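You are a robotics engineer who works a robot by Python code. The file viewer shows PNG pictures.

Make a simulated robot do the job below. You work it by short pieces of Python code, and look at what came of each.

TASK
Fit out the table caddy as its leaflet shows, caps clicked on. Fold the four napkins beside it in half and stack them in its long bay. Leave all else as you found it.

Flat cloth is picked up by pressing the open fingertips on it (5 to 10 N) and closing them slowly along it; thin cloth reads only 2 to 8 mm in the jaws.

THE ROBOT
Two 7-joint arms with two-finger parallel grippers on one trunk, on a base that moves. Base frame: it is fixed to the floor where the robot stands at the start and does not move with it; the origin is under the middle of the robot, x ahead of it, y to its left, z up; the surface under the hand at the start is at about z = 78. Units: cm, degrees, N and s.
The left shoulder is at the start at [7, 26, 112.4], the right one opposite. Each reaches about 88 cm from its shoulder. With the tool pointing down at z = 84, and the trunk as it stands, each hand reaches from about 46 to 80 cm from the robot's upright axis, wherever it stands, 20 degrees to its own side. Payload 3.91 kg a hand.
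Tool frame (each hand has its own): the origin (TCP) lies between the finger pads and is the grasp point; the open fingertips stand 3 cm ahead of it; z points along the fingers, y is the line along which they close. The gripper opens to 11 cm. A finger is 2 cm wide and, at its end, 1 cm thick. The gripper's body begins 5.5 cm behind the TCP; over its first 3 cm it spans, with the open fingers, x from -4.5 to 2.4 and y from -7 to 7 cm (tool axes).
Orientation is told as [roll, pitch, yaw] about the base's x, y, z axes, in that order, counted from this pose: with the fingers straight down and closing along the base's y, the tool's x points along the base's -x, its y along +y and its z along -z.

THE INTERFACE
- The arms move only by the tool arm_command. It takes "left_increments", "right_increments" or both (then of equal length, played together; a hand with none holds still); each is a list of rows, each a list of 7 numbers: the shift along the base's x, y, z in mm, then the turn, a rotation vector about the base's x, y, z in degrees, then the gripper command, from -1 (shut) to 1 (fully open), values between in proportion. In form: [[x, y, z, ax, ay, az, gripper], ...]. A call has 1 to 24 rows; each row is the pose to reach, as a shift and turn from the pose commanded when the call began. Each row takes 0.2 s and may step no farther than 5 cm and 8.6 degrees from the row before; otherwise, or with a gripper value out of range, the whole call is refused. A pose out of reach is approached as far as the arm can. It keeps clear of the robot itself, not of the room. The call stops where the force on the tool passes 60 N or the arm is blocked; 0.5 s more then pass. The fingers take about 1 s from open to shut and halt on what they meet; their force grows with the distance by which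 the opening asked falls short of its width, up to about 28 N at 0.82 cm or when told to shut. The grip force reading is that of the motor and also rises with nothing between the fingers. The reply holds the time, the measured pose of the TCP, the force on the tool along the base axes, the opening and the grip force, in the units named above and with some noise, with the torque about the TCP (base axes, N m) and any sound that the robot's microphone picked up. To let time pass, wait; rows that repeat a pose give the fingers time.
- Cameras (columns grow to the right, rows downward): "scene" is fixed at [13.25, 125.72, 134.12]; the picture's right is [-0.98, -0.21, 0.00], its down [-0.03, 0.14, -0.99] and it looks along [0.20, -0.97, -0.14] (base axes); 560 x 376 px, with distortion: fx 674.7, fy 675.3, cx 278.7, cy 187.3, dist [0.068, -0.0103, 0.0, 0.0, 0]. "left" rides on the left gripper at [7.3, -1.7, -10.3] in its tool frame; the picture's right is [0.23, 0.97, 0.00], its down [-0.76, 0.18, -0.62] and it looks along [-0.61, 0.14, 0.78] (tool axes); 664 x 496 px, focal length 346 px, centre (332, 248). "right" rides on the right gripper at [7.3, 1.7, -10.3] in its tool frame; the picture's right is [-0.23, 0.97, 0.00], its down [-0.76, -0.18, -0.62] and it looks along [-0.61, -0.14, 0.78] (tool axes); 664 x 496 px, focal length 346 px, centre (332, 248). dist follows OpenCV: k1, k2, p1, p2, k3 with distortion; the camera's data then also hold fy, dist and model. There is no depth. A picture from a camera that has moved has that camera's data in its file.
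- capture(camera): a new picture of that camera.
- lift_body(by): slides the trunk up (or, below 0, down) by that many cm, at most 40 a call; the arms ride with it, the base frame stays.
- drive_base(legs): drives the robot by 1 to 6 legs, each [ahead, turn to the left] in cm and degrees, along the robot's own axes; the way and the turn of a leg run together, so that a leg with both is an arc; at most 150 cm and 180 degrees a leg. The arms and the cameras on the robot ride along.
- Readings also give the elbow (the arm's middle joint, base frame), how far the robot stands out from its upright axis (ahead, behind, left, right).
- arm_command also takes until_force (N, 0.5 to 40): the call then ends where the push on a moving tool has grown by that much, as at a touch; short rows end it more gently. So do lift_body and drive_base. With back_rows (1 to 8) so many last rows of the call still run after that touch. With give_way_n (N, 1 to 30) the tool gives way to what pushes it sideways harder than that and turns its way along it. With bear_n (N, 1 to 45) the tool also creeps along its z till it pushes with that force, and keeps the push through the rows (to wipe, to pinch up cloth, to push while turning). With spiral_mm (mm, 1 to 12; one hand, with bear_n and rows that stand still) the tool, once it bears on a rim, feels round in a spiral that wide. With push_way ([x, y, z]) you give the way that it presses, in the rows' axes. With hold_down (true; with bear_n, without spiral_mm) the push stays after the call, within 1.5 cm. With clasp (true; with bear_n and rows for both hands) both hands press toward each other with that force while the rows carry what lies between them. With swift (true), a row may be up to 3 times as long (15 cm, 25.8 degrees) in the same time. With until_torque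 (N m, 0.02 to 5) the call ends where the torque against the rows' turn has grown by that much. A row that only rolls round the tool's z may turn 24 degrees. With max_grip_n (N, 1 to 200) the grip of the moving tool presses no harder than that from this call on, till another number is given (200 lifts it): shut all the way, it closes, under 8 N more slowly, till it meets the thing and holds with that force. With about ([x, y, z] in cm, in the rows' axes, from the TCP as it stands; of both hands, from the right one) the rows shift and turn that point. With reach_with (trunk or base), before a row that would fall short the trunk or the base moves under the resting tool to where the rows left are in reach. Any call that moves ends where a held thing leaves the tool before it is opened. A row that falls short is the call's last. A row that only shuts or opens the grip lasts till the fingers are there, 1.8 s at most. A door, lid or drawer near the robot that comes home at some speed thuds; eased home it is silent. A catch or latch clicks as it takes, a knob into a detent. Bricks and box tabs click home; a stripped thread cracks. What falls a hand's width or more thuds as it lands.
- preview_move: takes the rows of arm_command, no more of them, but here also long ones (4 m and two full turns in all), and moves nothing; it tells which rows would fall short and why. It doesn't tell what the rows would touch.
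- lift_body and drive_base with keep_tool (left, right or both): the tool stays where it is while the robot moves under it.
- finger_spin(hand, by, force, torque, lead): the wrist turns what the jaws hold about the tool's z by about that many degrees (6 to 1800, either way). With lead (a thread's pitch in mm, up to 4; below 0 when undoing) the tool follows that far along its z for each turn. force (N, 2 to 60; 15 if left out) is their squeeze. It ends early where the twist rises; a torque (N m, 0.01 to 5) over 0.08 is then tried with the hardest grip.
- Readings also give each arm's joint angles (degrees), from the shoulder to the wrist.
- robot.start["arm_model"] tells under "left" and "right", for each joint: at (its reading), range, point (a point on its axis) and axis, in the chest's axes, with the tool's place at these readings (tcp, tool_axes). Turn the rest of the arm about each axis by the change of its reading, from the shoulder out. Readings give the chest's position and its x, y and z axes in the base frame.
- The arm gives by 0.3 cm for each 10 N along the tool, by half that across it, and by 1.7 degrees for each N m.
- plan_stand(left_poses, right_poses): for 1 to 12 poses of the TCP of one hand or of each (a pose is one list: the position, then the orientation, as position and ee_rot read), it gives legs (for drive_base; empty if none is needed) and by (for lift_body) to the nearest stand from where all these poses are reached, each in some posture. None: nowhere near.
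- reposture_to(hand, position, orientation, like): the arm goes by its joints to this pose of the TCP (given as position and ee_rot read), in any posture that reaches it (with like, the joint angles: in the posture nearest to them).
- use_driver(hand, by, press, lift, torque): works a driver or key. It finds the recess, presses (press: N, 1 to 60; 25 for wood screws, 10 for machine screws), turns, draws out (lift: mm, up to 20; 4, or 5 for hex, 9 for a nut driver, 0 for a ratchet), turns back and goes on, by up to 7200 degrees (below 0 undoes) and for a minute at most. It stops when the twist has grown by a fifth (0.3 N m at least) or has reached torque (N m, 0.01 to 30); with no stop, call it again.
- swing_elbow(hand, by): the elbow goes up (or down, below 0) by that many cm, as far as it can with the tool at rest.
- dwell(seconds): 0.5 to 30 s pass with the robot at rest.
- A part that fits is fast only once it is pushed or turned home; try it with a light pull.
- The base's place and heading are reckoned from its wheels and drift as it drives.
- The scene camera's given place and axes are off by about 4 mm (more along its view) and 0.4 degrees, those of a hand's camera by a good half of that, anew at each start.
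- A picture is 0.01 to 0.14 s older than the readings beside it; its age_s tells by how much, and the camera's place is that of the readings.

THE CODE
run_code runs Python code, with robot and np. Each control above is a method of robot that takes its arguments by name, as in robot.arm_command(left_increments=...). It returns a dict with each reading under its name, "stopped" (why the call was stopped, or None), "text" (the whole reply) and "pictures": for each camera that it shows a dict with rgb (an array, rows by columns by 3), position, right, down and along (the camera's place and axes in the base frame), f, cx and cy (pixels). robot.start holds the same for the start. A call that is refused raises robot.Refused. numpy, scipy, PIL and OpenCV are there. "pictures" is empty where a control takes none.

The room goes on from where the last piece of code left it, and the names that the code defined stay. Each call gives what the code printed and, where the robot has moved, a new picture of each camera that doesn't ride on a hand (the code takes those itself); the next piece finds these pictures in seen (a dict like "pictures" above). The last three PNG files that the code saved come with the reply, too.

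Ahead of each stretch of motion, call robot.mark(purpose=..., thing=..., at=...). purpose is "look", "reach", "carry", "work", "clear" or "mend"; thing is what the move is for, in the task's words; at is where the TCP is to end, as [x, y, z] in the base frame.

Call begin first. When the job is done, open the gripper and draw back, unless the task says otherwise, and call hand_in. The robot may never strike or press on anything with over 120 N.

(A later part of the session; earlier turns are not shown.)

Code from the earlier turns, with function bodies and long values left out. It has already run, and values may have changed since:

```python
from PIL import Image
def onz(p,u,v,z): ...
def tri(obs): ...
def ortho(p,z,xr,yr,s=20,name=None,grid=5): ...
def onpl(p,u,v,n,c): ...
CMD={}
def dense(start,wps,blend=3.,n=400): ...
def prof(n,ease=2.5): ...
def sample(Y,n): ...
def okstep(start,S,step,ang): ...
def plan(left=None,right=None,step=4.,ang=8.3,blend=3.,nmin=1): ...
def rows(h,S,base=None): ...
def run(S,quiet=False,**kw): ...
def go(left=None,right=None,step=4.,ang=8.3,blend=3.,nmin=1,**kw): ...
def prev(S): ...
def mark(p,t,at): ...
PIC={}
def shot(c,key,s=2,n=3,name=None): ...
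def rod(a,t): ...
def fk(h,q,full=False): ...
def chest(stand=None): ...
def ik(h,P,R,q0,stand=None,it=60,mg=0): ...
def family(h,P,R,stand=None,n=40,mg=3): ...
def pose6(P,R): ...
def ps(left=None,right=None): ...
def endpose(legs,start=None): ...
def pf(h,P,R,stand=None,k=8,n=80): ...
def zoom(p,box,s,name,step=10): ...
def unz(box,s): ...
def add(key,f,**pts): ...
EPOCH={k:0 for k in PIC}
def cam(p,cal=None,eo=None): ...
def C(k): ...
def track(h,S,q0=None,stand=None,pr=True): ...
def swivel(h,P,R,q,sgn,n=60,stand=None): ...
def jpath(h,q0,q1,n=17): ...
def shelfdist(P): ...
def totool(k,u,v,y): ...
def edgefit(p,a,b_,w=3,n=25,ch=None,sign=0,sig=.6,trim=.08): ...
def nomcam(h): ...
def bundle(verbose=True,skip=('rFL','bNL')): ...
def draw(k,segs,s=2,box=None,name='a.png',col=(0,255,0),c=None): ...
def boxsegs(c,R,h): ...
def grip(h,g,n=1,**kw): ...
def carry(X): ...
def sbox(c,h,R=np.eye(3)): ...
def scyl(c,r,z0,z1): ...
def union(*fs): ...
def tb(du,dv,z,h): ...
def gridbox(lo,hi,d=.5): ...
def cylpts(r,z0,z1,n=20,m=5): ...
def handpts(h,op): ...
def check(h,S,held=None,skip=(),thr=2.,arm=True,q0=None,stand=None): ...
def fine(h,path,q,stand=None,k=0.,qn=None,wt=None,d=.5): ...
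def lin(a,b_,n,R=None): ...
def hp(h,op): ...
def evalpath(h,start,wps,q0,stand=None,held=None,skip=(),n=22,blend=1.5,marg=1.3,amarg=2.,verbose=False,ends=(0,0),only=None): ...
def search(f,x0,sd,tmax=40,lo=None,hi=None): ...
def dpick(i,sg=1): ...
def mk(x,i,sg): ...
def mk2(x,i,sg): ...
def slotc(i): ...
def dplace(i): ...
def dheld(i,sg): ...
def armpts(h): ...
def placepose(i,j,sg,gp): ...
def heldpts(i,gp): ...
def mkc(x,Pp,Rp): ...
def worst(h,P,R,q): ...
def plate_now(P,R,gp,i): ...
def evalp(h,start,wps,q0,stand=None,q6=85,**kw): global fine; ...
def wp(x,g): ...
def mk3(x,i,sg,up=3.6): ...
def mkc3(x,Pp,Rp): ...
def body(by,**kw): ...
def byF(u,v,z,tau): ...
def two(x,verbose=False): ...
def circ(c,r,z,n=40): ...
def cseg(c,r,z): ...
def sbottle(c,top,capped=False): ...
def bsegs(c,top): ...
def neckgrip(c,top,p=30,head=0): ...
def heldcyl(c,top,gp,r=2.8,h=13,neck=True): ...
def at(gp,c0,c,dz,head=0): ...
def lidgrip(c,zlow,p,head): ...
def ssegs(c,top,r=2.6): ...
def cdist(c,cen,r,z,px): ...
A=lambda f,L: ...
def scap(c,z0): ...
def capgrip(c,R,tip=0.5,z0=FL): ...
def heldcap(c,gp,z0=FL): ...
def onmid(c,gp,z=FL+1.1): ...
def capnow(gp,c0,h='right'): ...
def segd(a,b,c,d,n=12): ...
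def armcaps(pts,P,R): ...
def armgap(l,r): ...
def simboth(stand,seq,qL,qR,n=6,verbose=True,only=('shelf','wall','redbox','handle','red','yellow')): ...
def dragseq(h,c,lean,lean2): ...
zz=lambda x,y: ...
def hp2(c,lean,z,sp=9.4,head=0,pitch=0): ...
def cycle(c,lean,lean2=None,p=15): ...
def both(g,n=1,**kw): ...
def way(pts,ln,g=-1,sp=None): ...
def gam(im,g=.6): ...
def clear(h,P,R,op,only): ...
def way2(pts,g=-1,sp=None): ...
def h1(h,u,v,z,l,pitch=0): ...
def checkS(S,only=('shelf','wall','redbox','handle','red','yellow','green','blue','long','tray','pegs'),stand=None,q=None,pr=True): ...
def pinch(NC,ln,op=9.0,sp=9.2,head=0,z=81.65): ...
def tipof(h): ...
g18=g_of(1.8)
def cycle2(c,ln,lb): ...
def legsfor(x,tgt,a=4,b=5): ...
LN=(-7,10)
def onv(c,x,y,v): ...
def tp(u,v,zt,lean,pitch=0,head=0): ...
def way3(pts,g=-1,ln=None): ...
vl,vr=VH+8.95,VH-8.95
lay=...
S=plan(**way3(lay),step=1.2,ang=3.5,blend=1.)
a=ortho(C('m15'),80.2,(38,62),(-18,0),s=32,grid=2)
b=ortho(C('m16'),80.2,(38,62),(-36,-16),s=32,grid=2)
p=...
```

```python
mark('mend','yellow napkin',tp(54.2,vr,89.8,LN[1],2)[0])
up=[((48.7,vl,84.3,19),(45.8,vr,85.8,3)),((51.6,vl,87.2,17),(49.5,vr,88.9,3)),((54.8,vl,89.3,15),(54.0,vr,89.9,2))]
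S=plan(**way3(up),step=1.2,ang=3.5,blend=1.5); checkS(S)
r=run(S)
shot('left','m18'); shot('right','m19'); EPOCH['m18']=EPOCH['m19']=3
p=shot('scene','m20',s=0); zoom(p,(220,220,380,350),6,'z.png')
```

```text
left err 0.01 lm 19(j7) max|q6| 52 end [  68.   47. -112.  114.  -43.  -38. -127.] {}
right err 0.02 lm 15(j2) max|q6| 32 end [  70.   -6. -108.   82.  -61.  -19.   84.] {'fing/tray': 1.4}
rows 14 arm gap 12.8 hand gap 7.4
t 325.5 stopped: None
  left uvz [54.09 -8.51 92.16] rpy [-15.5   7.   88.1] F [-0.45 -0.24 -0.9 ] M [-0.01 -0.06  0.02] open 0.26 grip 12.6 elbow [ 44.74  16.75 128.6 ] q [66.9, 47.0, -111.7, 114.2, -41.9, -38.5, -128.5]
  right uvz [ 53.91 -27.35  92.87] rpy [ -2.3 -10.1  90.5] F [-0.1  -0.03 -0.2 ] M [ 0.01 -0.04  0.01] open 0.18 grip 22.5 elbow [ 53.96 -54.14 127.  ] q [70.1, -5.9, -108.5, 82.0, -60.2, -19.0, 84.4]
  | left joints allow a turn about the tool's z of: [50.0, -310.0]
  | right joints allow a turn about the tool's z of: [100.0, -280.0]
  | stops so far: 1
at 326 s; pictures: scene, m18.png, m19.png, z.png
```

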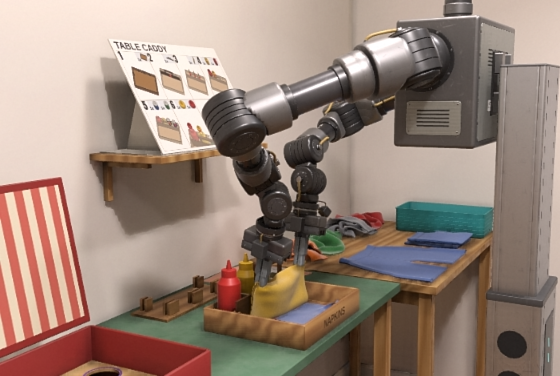

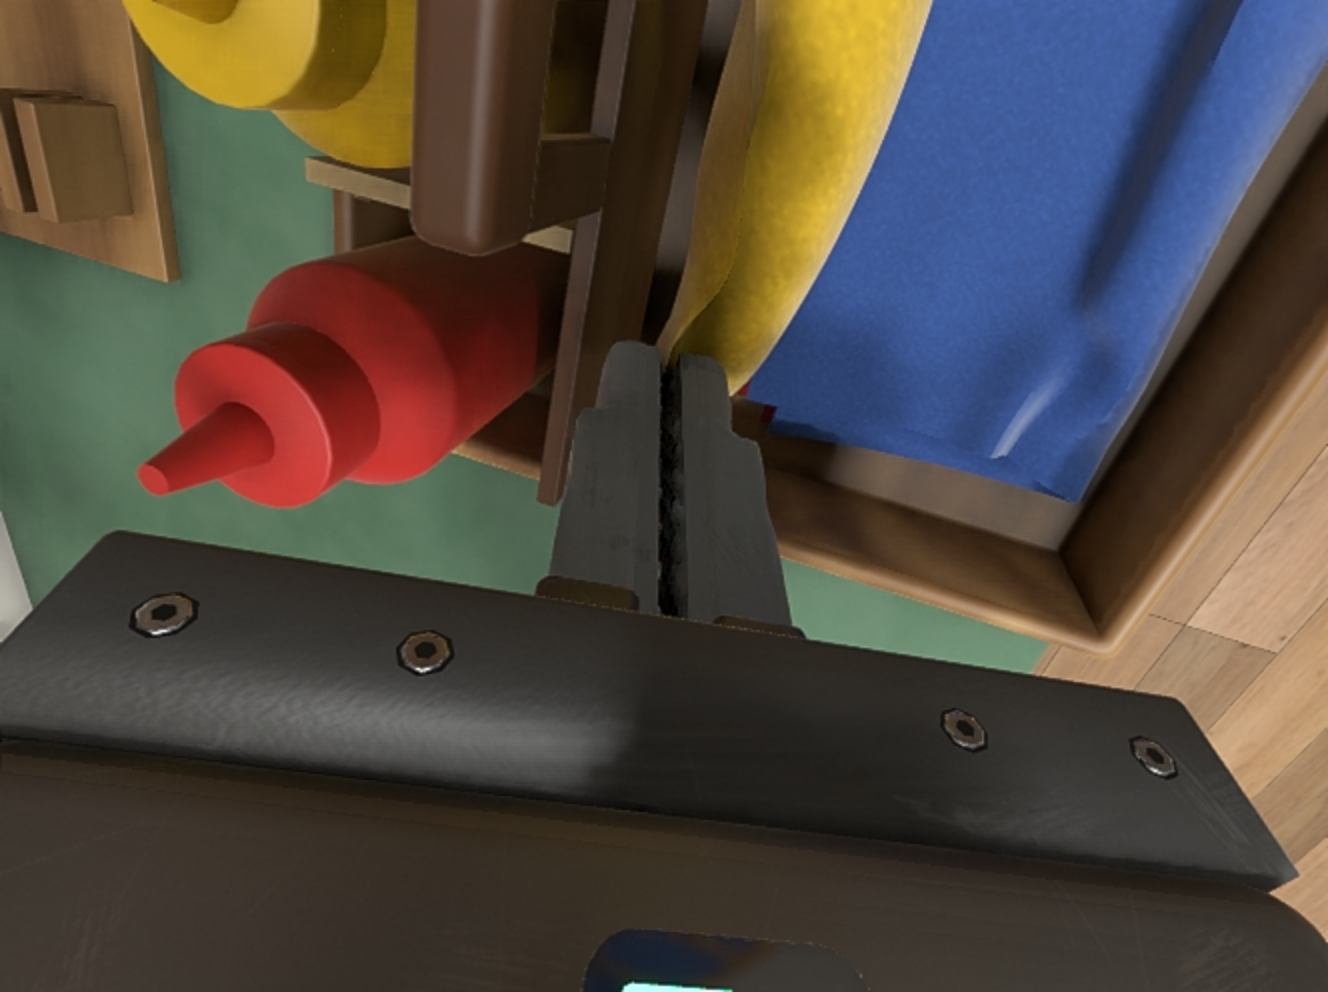

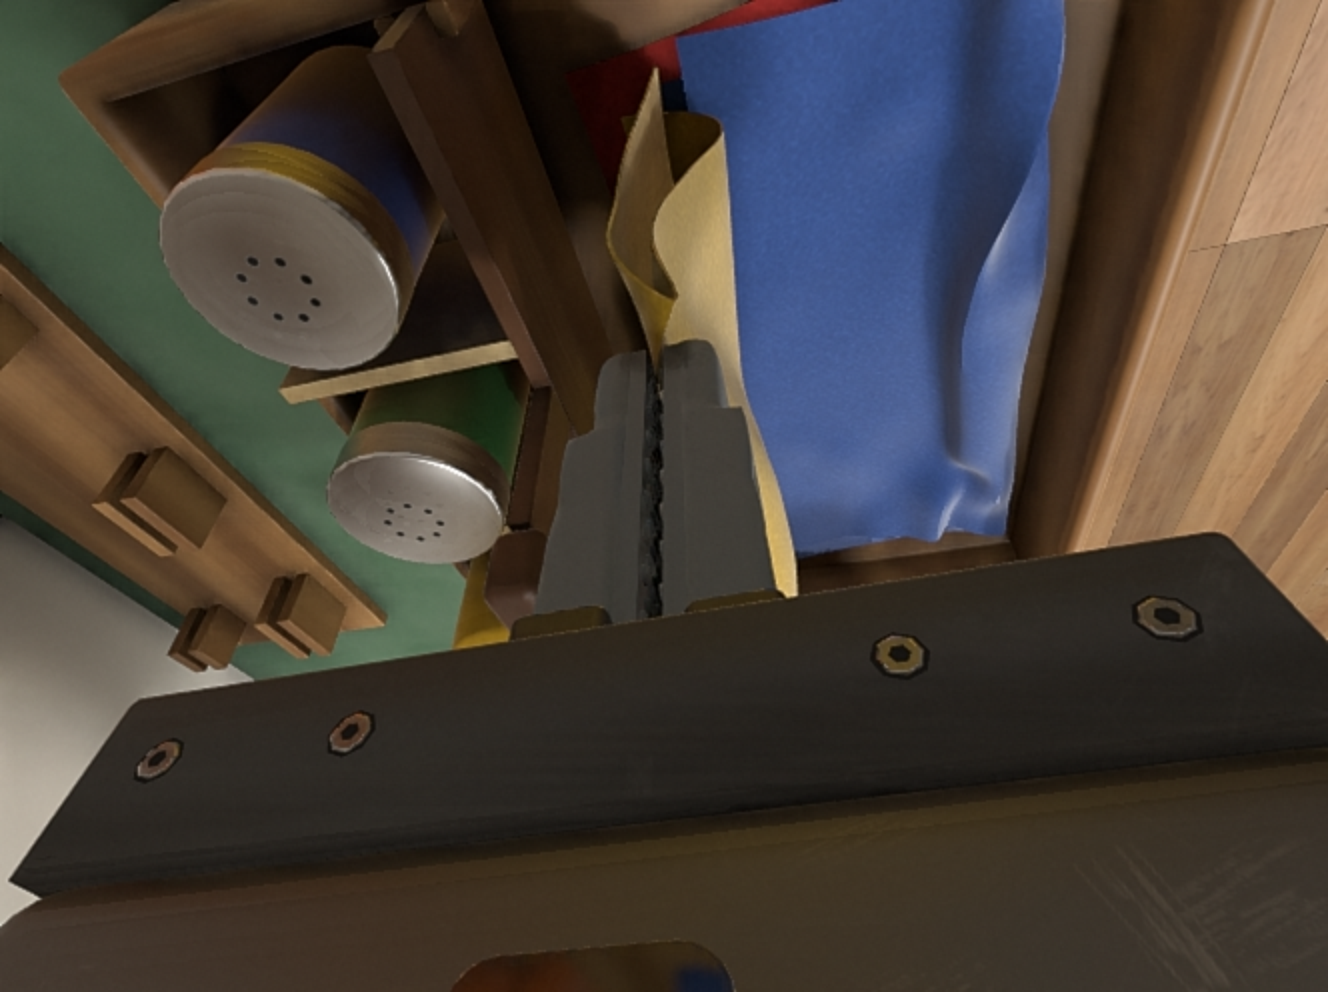

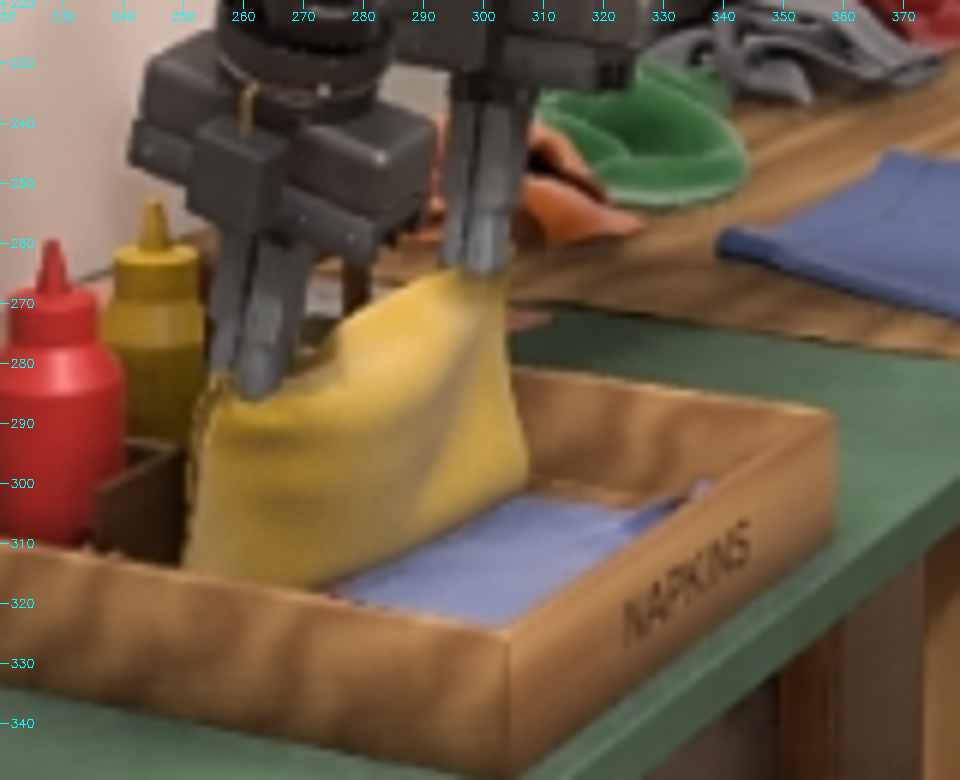

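```python
c=C('m19')
print('low',onz(c,*zz(622,117),80.0).round(2))
for z in (80,81,82,83): print(z,onz(c,*zz(655,67),z).round(2))
Image.fromarray(gam(np.array(Image.fromarray(PIC['m19']['rgb'][10:170,260:400]).resize((980,1120),Image.BICUBIC)),0.6)).save('z.png')
```

```text
low [ 54.93 -28.63  80.  ]
80 [ 53.68 -29.69  80.  ]
81 [ 53.6  -29.99  81.  ]
82 [ 53.52 -30.29  82.  ]
83 [ 53.44 -30.6   83.  ]
at 326 s; pictures: z.png
```

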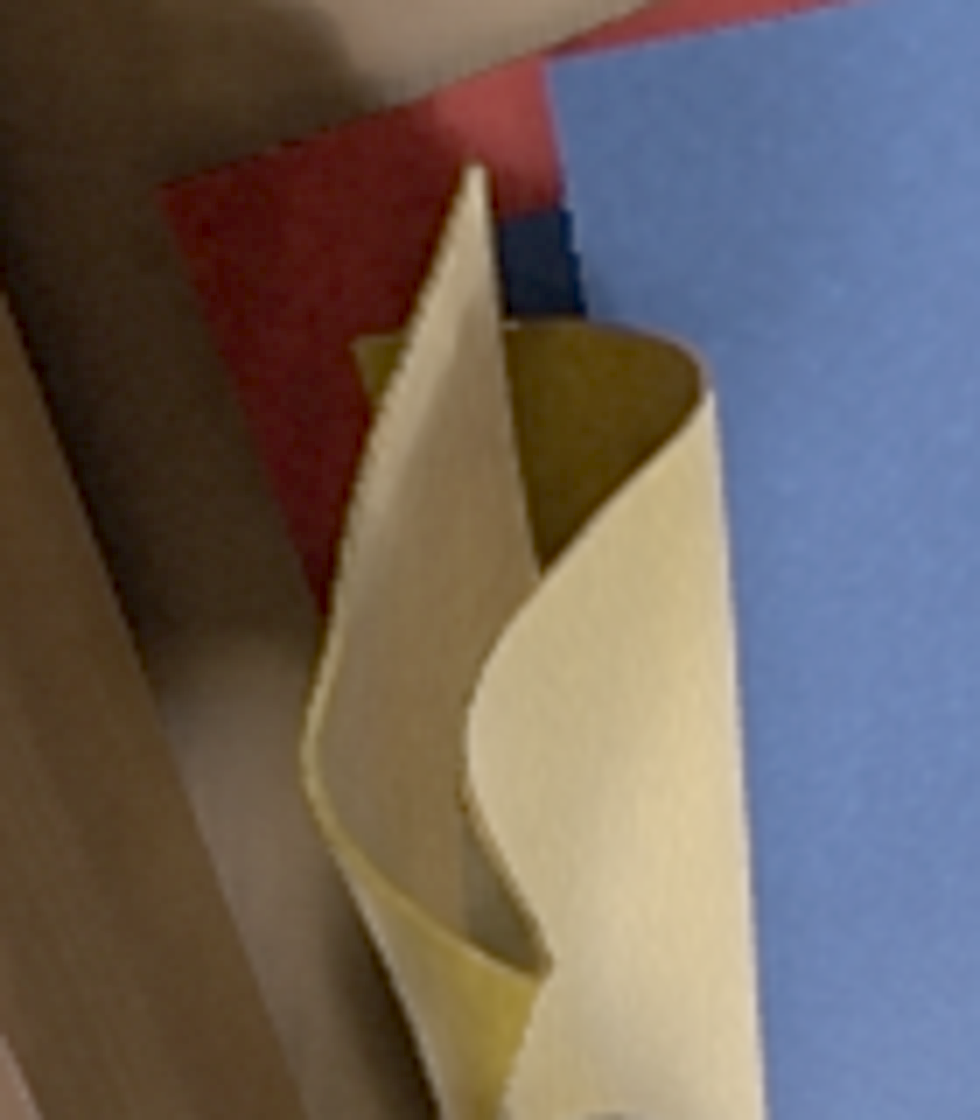

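```python
lay=[((55.3,vl,89.2,15),(55.2,vr,90.2,5)),((55.0,vl,88.2,16),(54.8,vr,89.3,8)),((53.0,vl,86.7,17),(52.8,vr,87.8,12)),((50.7,vl,85.2,18),(50.4,vr,86.0,16)),((48.3,vl,83.6,19),(48.2,vr,84.2,19)),((46.2,vl,82.0,20),(46.2,vr,82.5,22))]
S=plan(**way3(lay),step=1.0,ang=3.5,blend=0.5); checkS(S)
r=run(S)
shot('left','m21'); shot('right','m22'); EPOCH['m21']=EPOCH['m22']=3
a=ortho(C('m21'),80.2,(38,62),(-18,0),s=32,grid=2); b=ortho(C('m22'),80.2,(38,62),(-36,-16),s=32,grid=2)
Image.fromarray(np.hstack([a,b])).save('o.png')
```

```text
left err 0.01 lm 17(j7) max|q6| 53 end [  49.   49. -118.  115.   -8.  -53. -155.] {}
right err 0.01 lm 11(j2) max|q6| 54 end [  58.  -12. -123.   89.  -54.  -54.   94.] {'fing/handle': 1.8}
rows 17 arm gap 12.7 hand gap 7.5
t 329.5 stopped: None
  left uvz [45.26 -8.48 84.88] rpy [-20.2   6.8  87.6] F [-0.32 -0.31 -1.1 ] M [ 0.01 -0.07  0.03] open 0.26 grip 12.4 elbow [ 38.53  18.15 122.  ] q [48.8, 49.7, -117.2, 114.6, -8.0, -52.4, -155.4]
  right uvz [ 45.09 -27.4   85.28] rpy [-22.3  -9.1  93.7] F [-0.16 -0.16  0.1 ] M [ 0.02 -0.    0.02] open 0.18 grip 22.5 elbow [ 48.76 -51.58 118.7 ] q [55.9, -10.2, -120.1, 88.6, -55.7, -55.9, 91.3]
  | left joints allow a turn about the tool's z of: [30.0, -360.0]
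  | right joints allow a turn about the tool's z of: [250.0, -60.0]
  | stops so far: 1
at 330 s; pictures: scene, m21.png, m22.png, o.png
```

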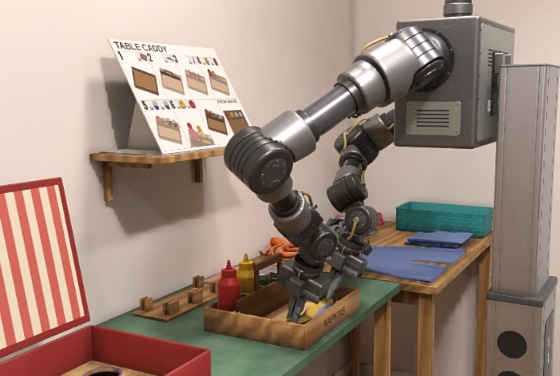

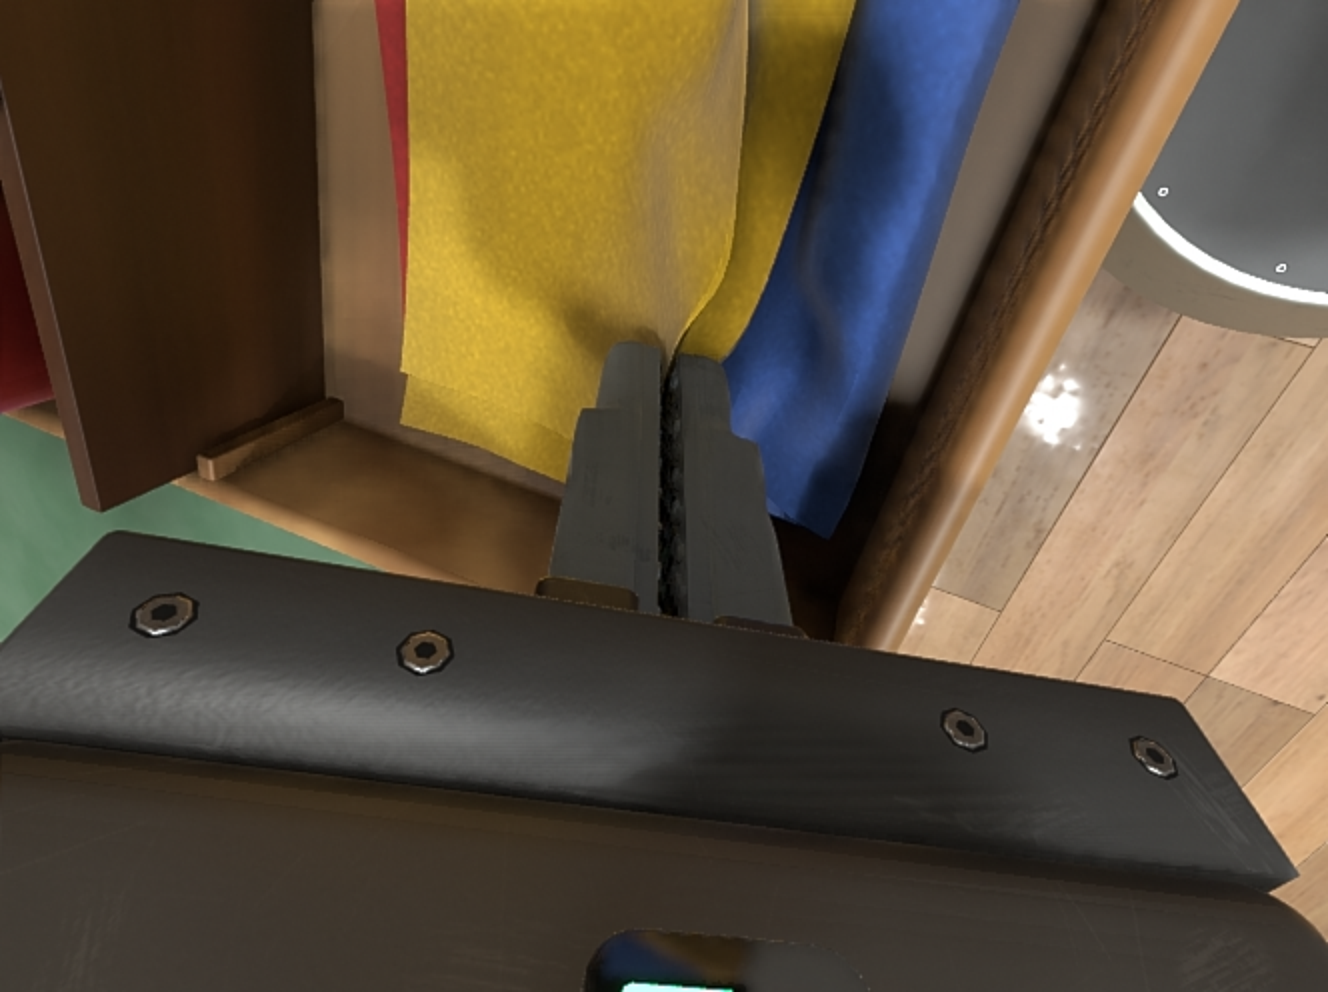

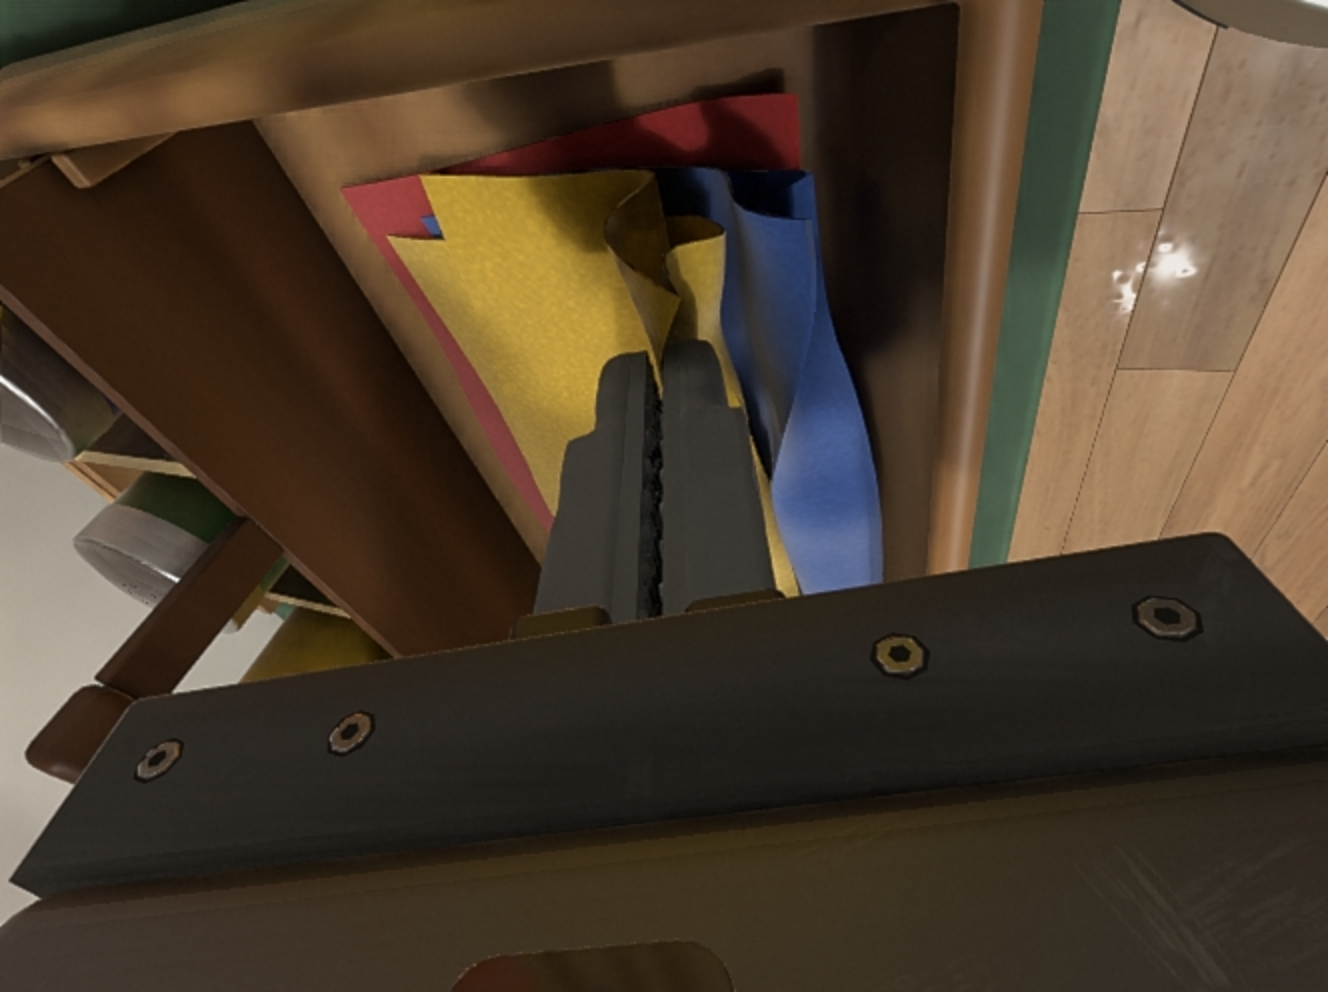

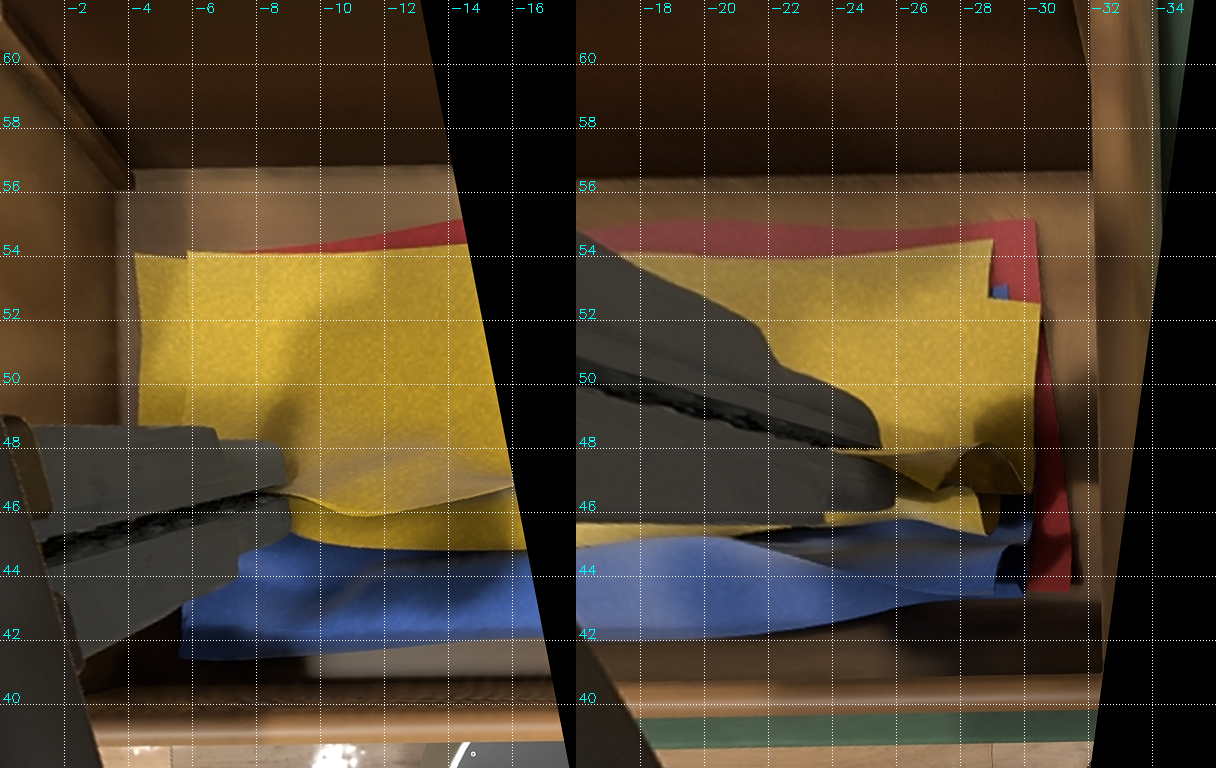

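```python
S=plan(**way3([((46.1,vl,82.0,20),(45.1,vr,82.5,20))]),step=0.8,ang=3.5); r=run(S,quiet=True)
mark('clear','yellow napkin',tp(46.5,vr,90,LN[1],0)[0])
both(g18,2,quiet=True)
out=[((44.6,vl,81.7,12),(44.3,vr,82.4,11)),((43.9,vl,82.3,6),(43.8,vr,82.8,5)),((43.5,vl,85.3,6),(43.5,vr,85.3,5)),((46.5,vl,90,0),(46.5,vr,90,0))]
S=plan(**way3(out,g=g18),step=1.2,ang=4,blend=1.); checkS(S)
r=run(S)
shot('left','m23'); shot('right','m24'); EPOCH['m23']=EPOCH['m24']=3
p=shot('scene','m25',s=0); zoom(p,(220,220,380,350),6,'z.png')
```

```text
left err 0.00 lm 18(j7) max|q6| 53 end [  69.   46. -113.  120.  -55.  -29. -114.] {'fing/tray': 0.3}
right err 0.02 lm 13(j2) max|q6| 54 end [  65.   -6. -105.   93.  -68.  -27.   94.] {'fing/tray': 0.4}
rows 16 arm gap 12.7 hand gap 7.6
t 335.1 stopped: None
  left uvz [46.52 -8.48 93.  ] rpy [-0.5  7.3 90.1] F [-0.13 -0.25 -1.  ] M [0. 0. 0.] open 1.74 grip 0.1 elbow [ 45.21  16.58 129.2 ] q [68.9, 46.6, -112.9, 120.6, -54.5, -29.0, -114.5]
  right uvz [ 46.49 -27.35  93.03] rpy [ -0.1 -10.1  89.9] F [-0.13  0.07  0.  ] M [-0.01 -0.03  0.  ] open 1.78 grip 0.1 elbow [ 52.66 -54.34 123.8 ] q [64.7, -5.5, -104.6, 93.1, -68.2, -27.1, 94.4]
  | left joints allow a turn about the tool's z of: [60.0, -290.0]
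  | right joints allow a turn about the tool's z of: [80.0, -280.0]
  | stops so far: 1
at 335 s; pictures: scene, m23.png, m24.png, z.png
```

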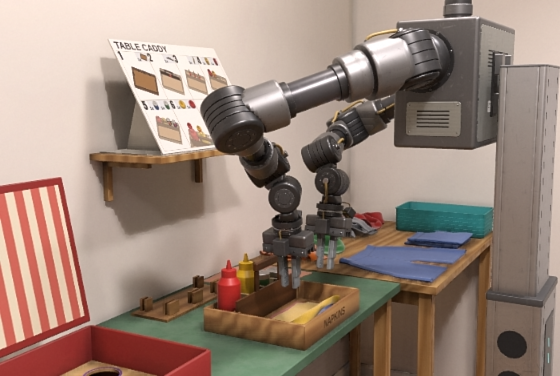

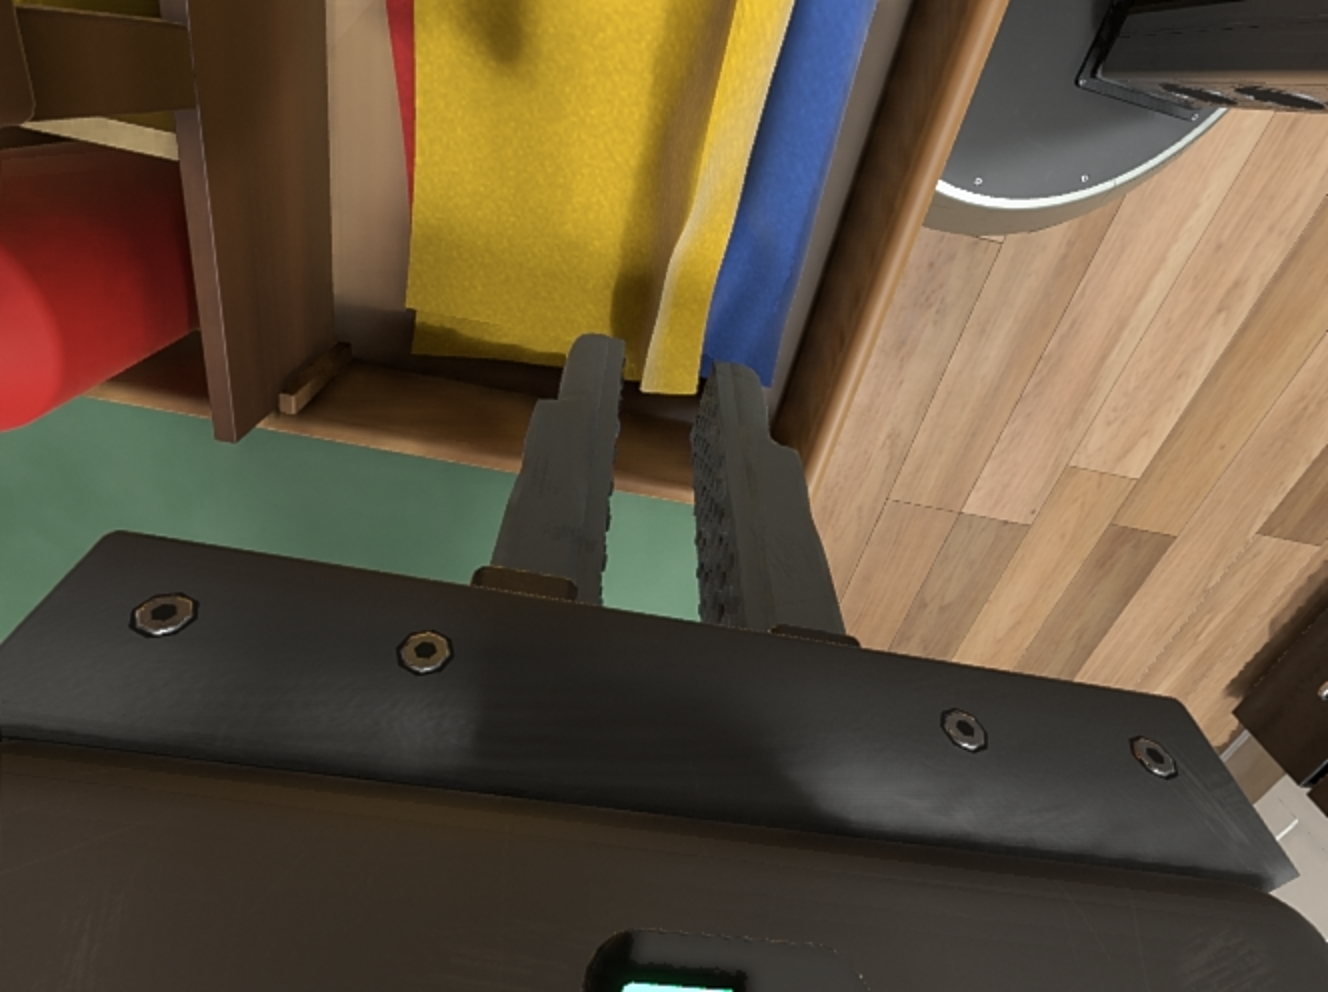

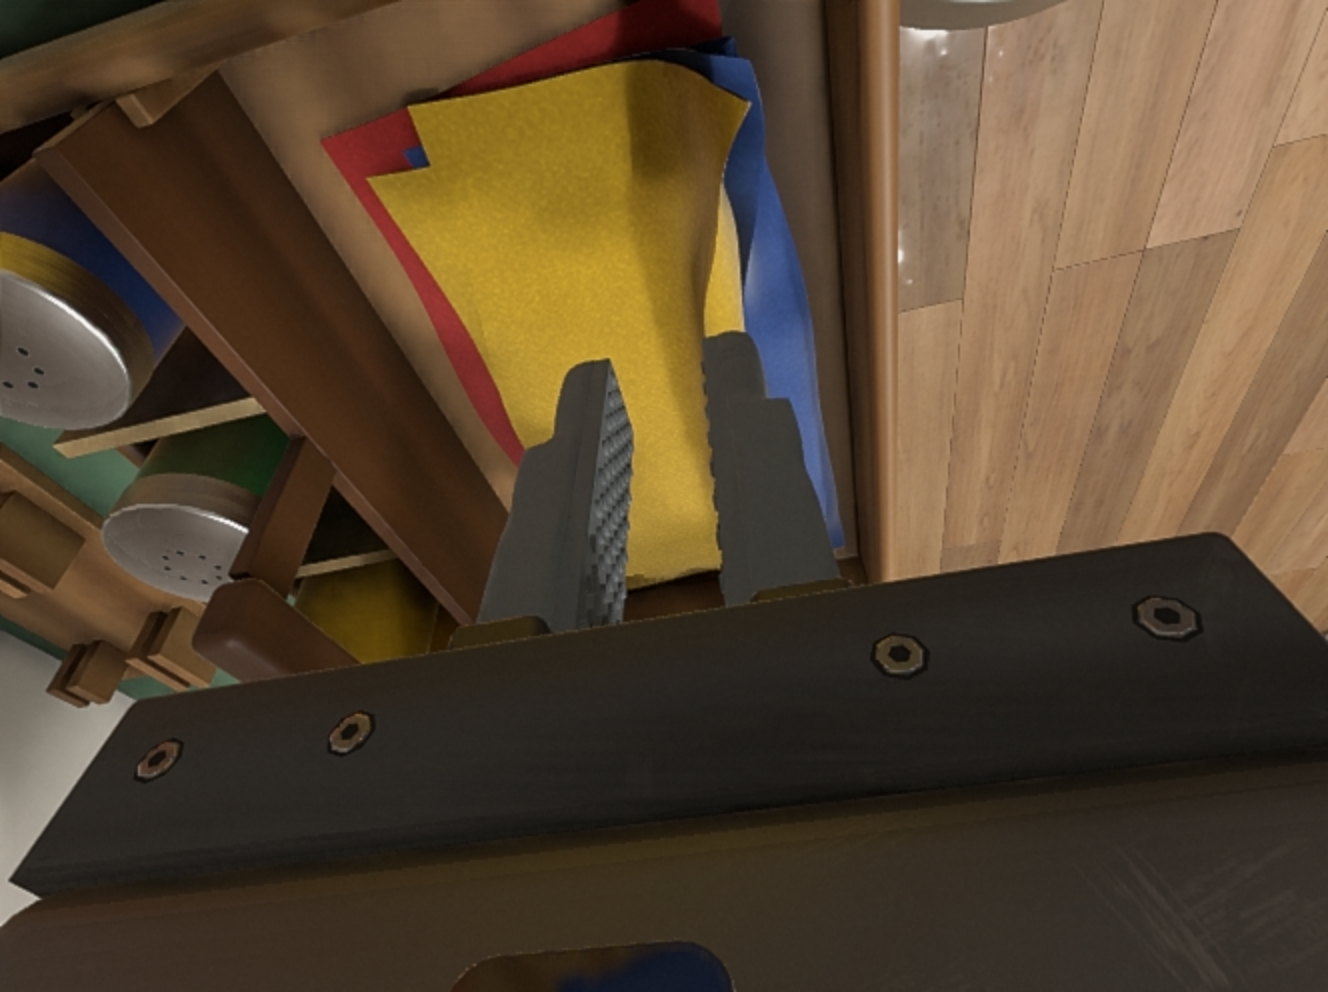

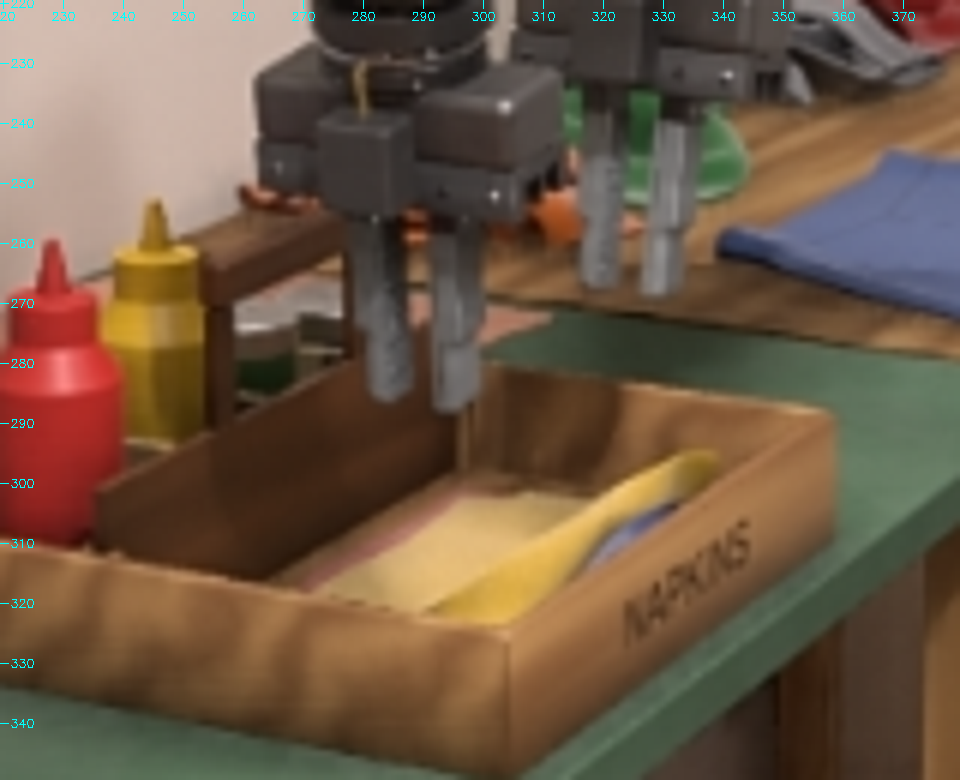

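```python
a=ortho(C('m23'),80.5,(38,60),(-20,0),s=32,grid=2); b=ortho(C('m24'),80.5,(38,60),(-36,-10),s=32,grid=2)
Image.fromarray(np.hstack([a,b])).save('o.png')
cs=C('m25'); c=C('m24')
print(tri([(cs,339,296.5),(c,*zz(750,102))]))
for x,y in ((335,294.5),(326,298),(316,305),(305,312),(295,319)):
    print((x,y),[onpl(cs,x,y,np.array([1.,0,0]),u).round(1).tolist() for u in (44.5,45.5,46.5)])
zoom(PIC['m23'],(280,0,460,210),5,'z.png'); 
Image.fromarray(gam(np.array(Image.fromarray(PIC['m24']['rgb'][0:200,280:440]).resize((800,1000),Image.BICUBIC)),0.7)).save('z2.png')
```

```text
(array([ 43.43, -29.13,  82.76]), [[-0.3, -0.1], [1.2, -1.0]])
(335, 294.5) [[44.5, -29.2, 83.1], [45.5, -31.4, 82.4], [46.5, -33.6, 81.6]]
(326, 298) [[44.5, -23.8, 83.7], [45.5, -25.9, 82.9], [46.5, -28.0, 82.2]]
(316, 305) [[44.5, -18.1, 83.5], [45.5, -20.2, 82.7], [46.5, -22.2, 82.0]]
(305, 312) [[44.5, -12.2, 83.4], [45.5, -14.2, 82.7], [46.5, -16.2, 82.0]]
(295, 319) [[44.5, -7.2, 83.2], [45.5, -9.1, 82.5], [46.5, -11.0, 81.8]]
at 335 s; pictures: o.png, z.png, z2.png
```

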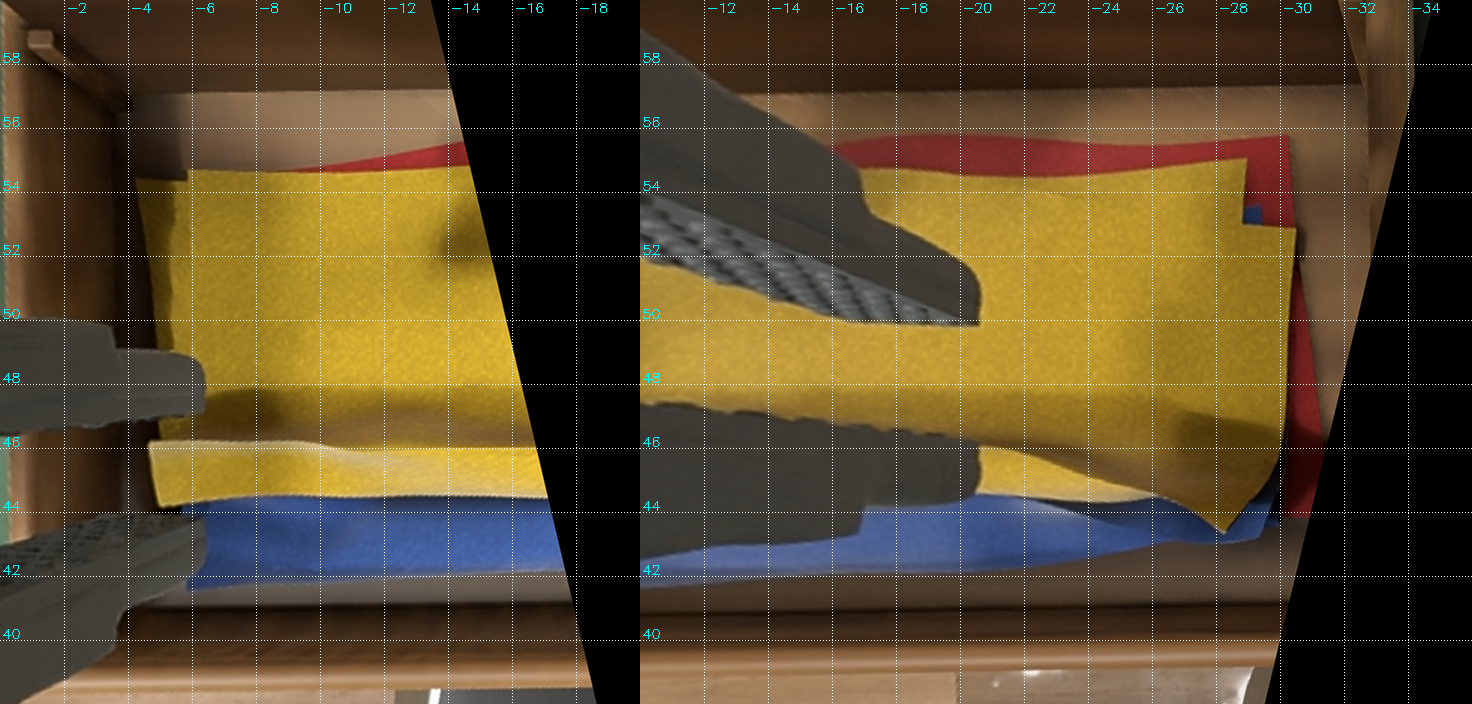

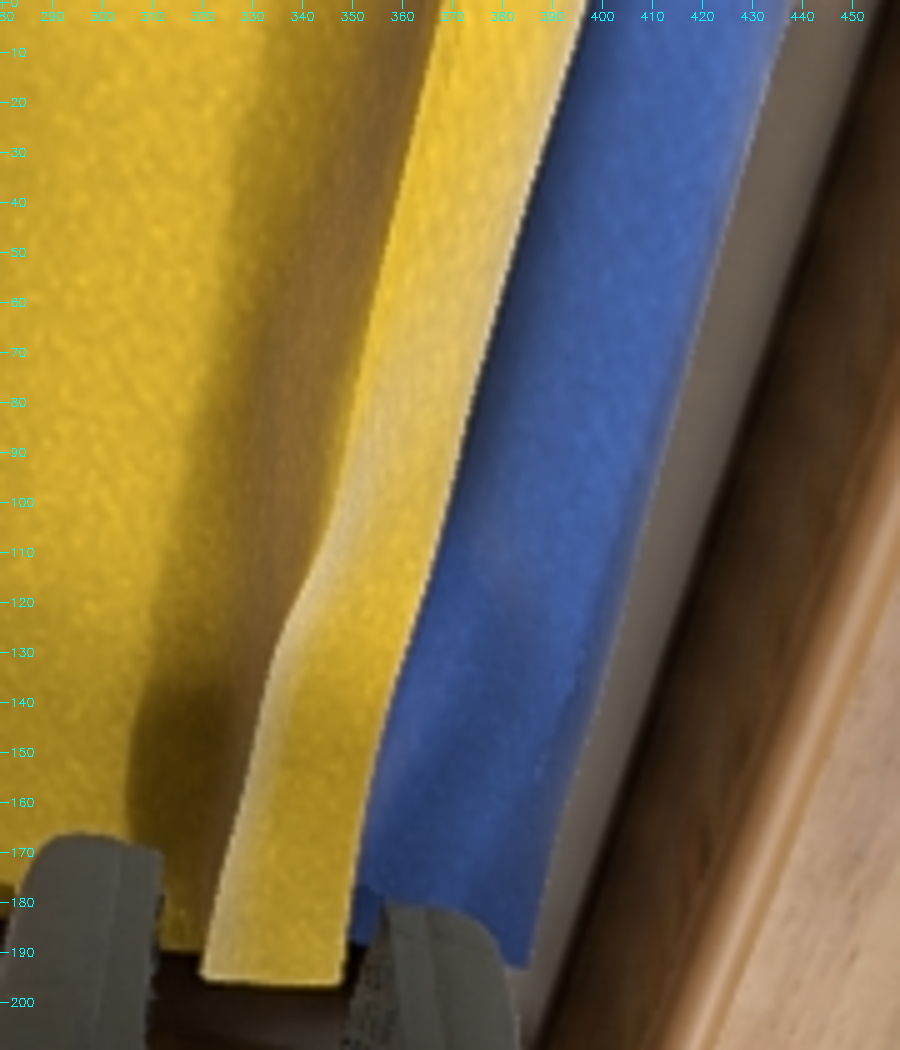

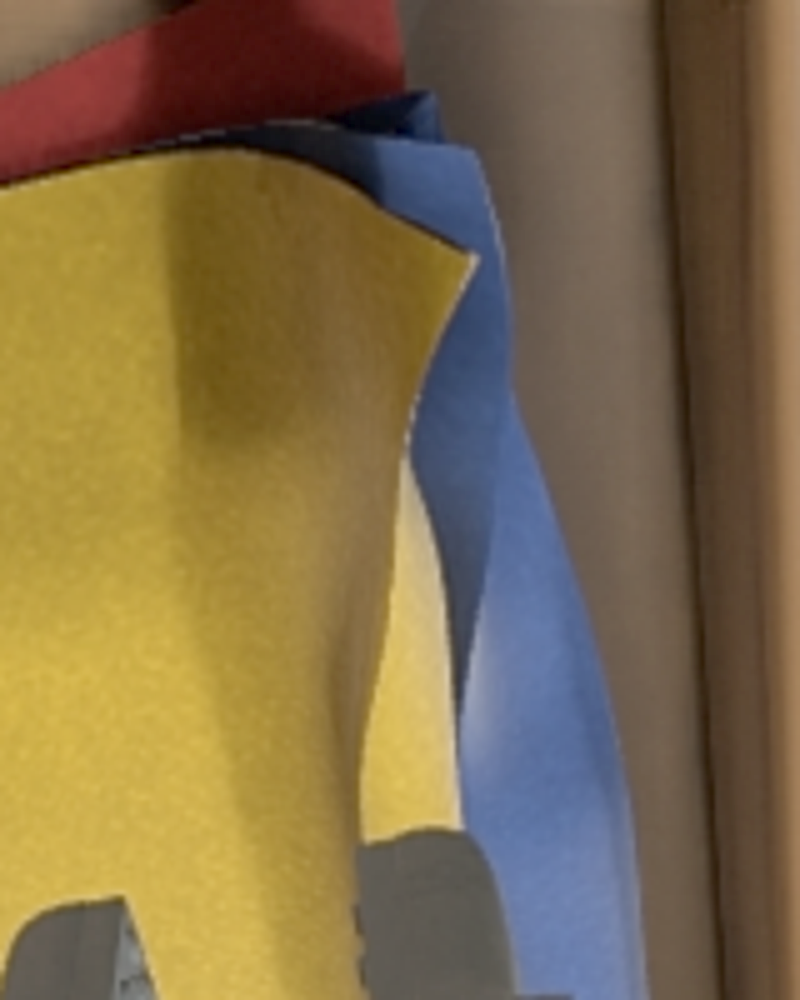

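```python
v1,v2=-10.0,-24.2
mark('work','yellow napkin',tp(43.7,v2,81.5,LN[1],-8)[0])
dn=[((49.4,v1,84.5,-5),(49.4,v2,84.5,-5)),((49.3,v1,82.0,-7),(49.3,v2,82.1,-7))]
S=plan(**way3(dn,g=g18),step=2.0,ang=5,blend=1.); q=checkS(S)
st=[((46.8,v1,81.45,-8),(46.8,v2,81.7,-8)),((43.7,v1,81.15,-8),(43.7,v2,81.5,-8))]
sv=dict(CMD)
for h in S: CMD[h]=S[h][-1][:2]
S2=plan(**way3(st,g=g18),step=0.8,ang=3.5,blend=1.); checkS(S2,q=q); CMD.update(sv)
```

```text
left err 0.01 lm 25(j4) max|q6| 28 end [  63.   37. -113.   97.  -50.  -16. -125.] {'body/handle': 1.3}
right err 0.01 lm 12(j2) max|q6| 26 end [  59.  -11. -108.   64.  -58.  -13.   73.] {'body/handle': 1.1}
rows 7 arm gap 9.0 hand gap 4.2
left err 0.01 lm 32(j3) max|q6| 22 end [  59.   40. -115.  104.  -48.  -22. -122.] {'body/handle': 1.5, 'fing/tray': 0.6}
right err 0.01 lm 12(j2) max|q6| 19 end [  55.  -10. -108.   72.  -59.  -19.   79.] {'body/handle': 1.3, 'fing/tray': 0.6}
rows 9 arm gap 9.0 hand gap 4.1
at 335 s; pictures: none, as the robot has not moved
```

```python
dn=[((49.0,v1,84.5,-2),(49.0,v2,84.5,-2)),((48.9,v1,81.9,-3),(48.9,v2,82.0,-3))]
S=plan(**way3(dn,g=g18),step=2.0,ang=5,blend=1.); checkS(S); r=run(S,quiet=True)
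st=[((46.8,v1,81.45,-5),(46.8,v2,81.7,-5)),((43.7,v1,81.15,-8),(43.7,v2,81.5,-8))]
S2=plan(**way3(st,g=g18),step=0.7,ang=3.5,blend=1.); r=run(S2,until_force=5)
shot('left','m26'); shot('right','m27'); EPOCH['m26']=EPOCH['m27']=3
```

```text
left err 0.02 lm 25(j4) max|q6| 28 end [  62.   39. -113.  101.  -47.  -22. -125.] {}
right err 0.01 lm 12(j2) max|q6| 27 end [  58.  -11. -109.   68.  -57.  -19.   76.] {}
rows 7 arm gap 9.0 hand gap 4.2
t 339.7 stopped: None
  left uvz [44.15 -9.6  84.1 ] rpy [ 7.8  6.9 91.1] F [-0.13  0.07 -0.7 ] M [-0.02 -0.01  0.  ] open 1.74 grip 0.1 elbow [ 45.37  13.07 123.6 ] q [59.2, 39.7, -115.0, 104.0, -47.6, -22.5, -122.6]
  right uvz [ 44.02 -24.73  84.44] rpy [ 7.8 -9.8 88.6] F [-0.25  0.13  0.2 ] M [-0.01 -0.06  0.  ] open 1.78 grip 0.2 elbow [ 48.76 -51.26 118.8 ] q [55.2, -10.4, -108.8, 72.4, -58.4, -19.8, 79.4]
  | left joints allow a turn about the tool's z of: [60.0, -310.0]
  | right joints allow a turn about the tool's z of: [120.0, -270.0]
  | stops so far: 1
at 340 s; pictures: scene, m26.png, m27.png
```

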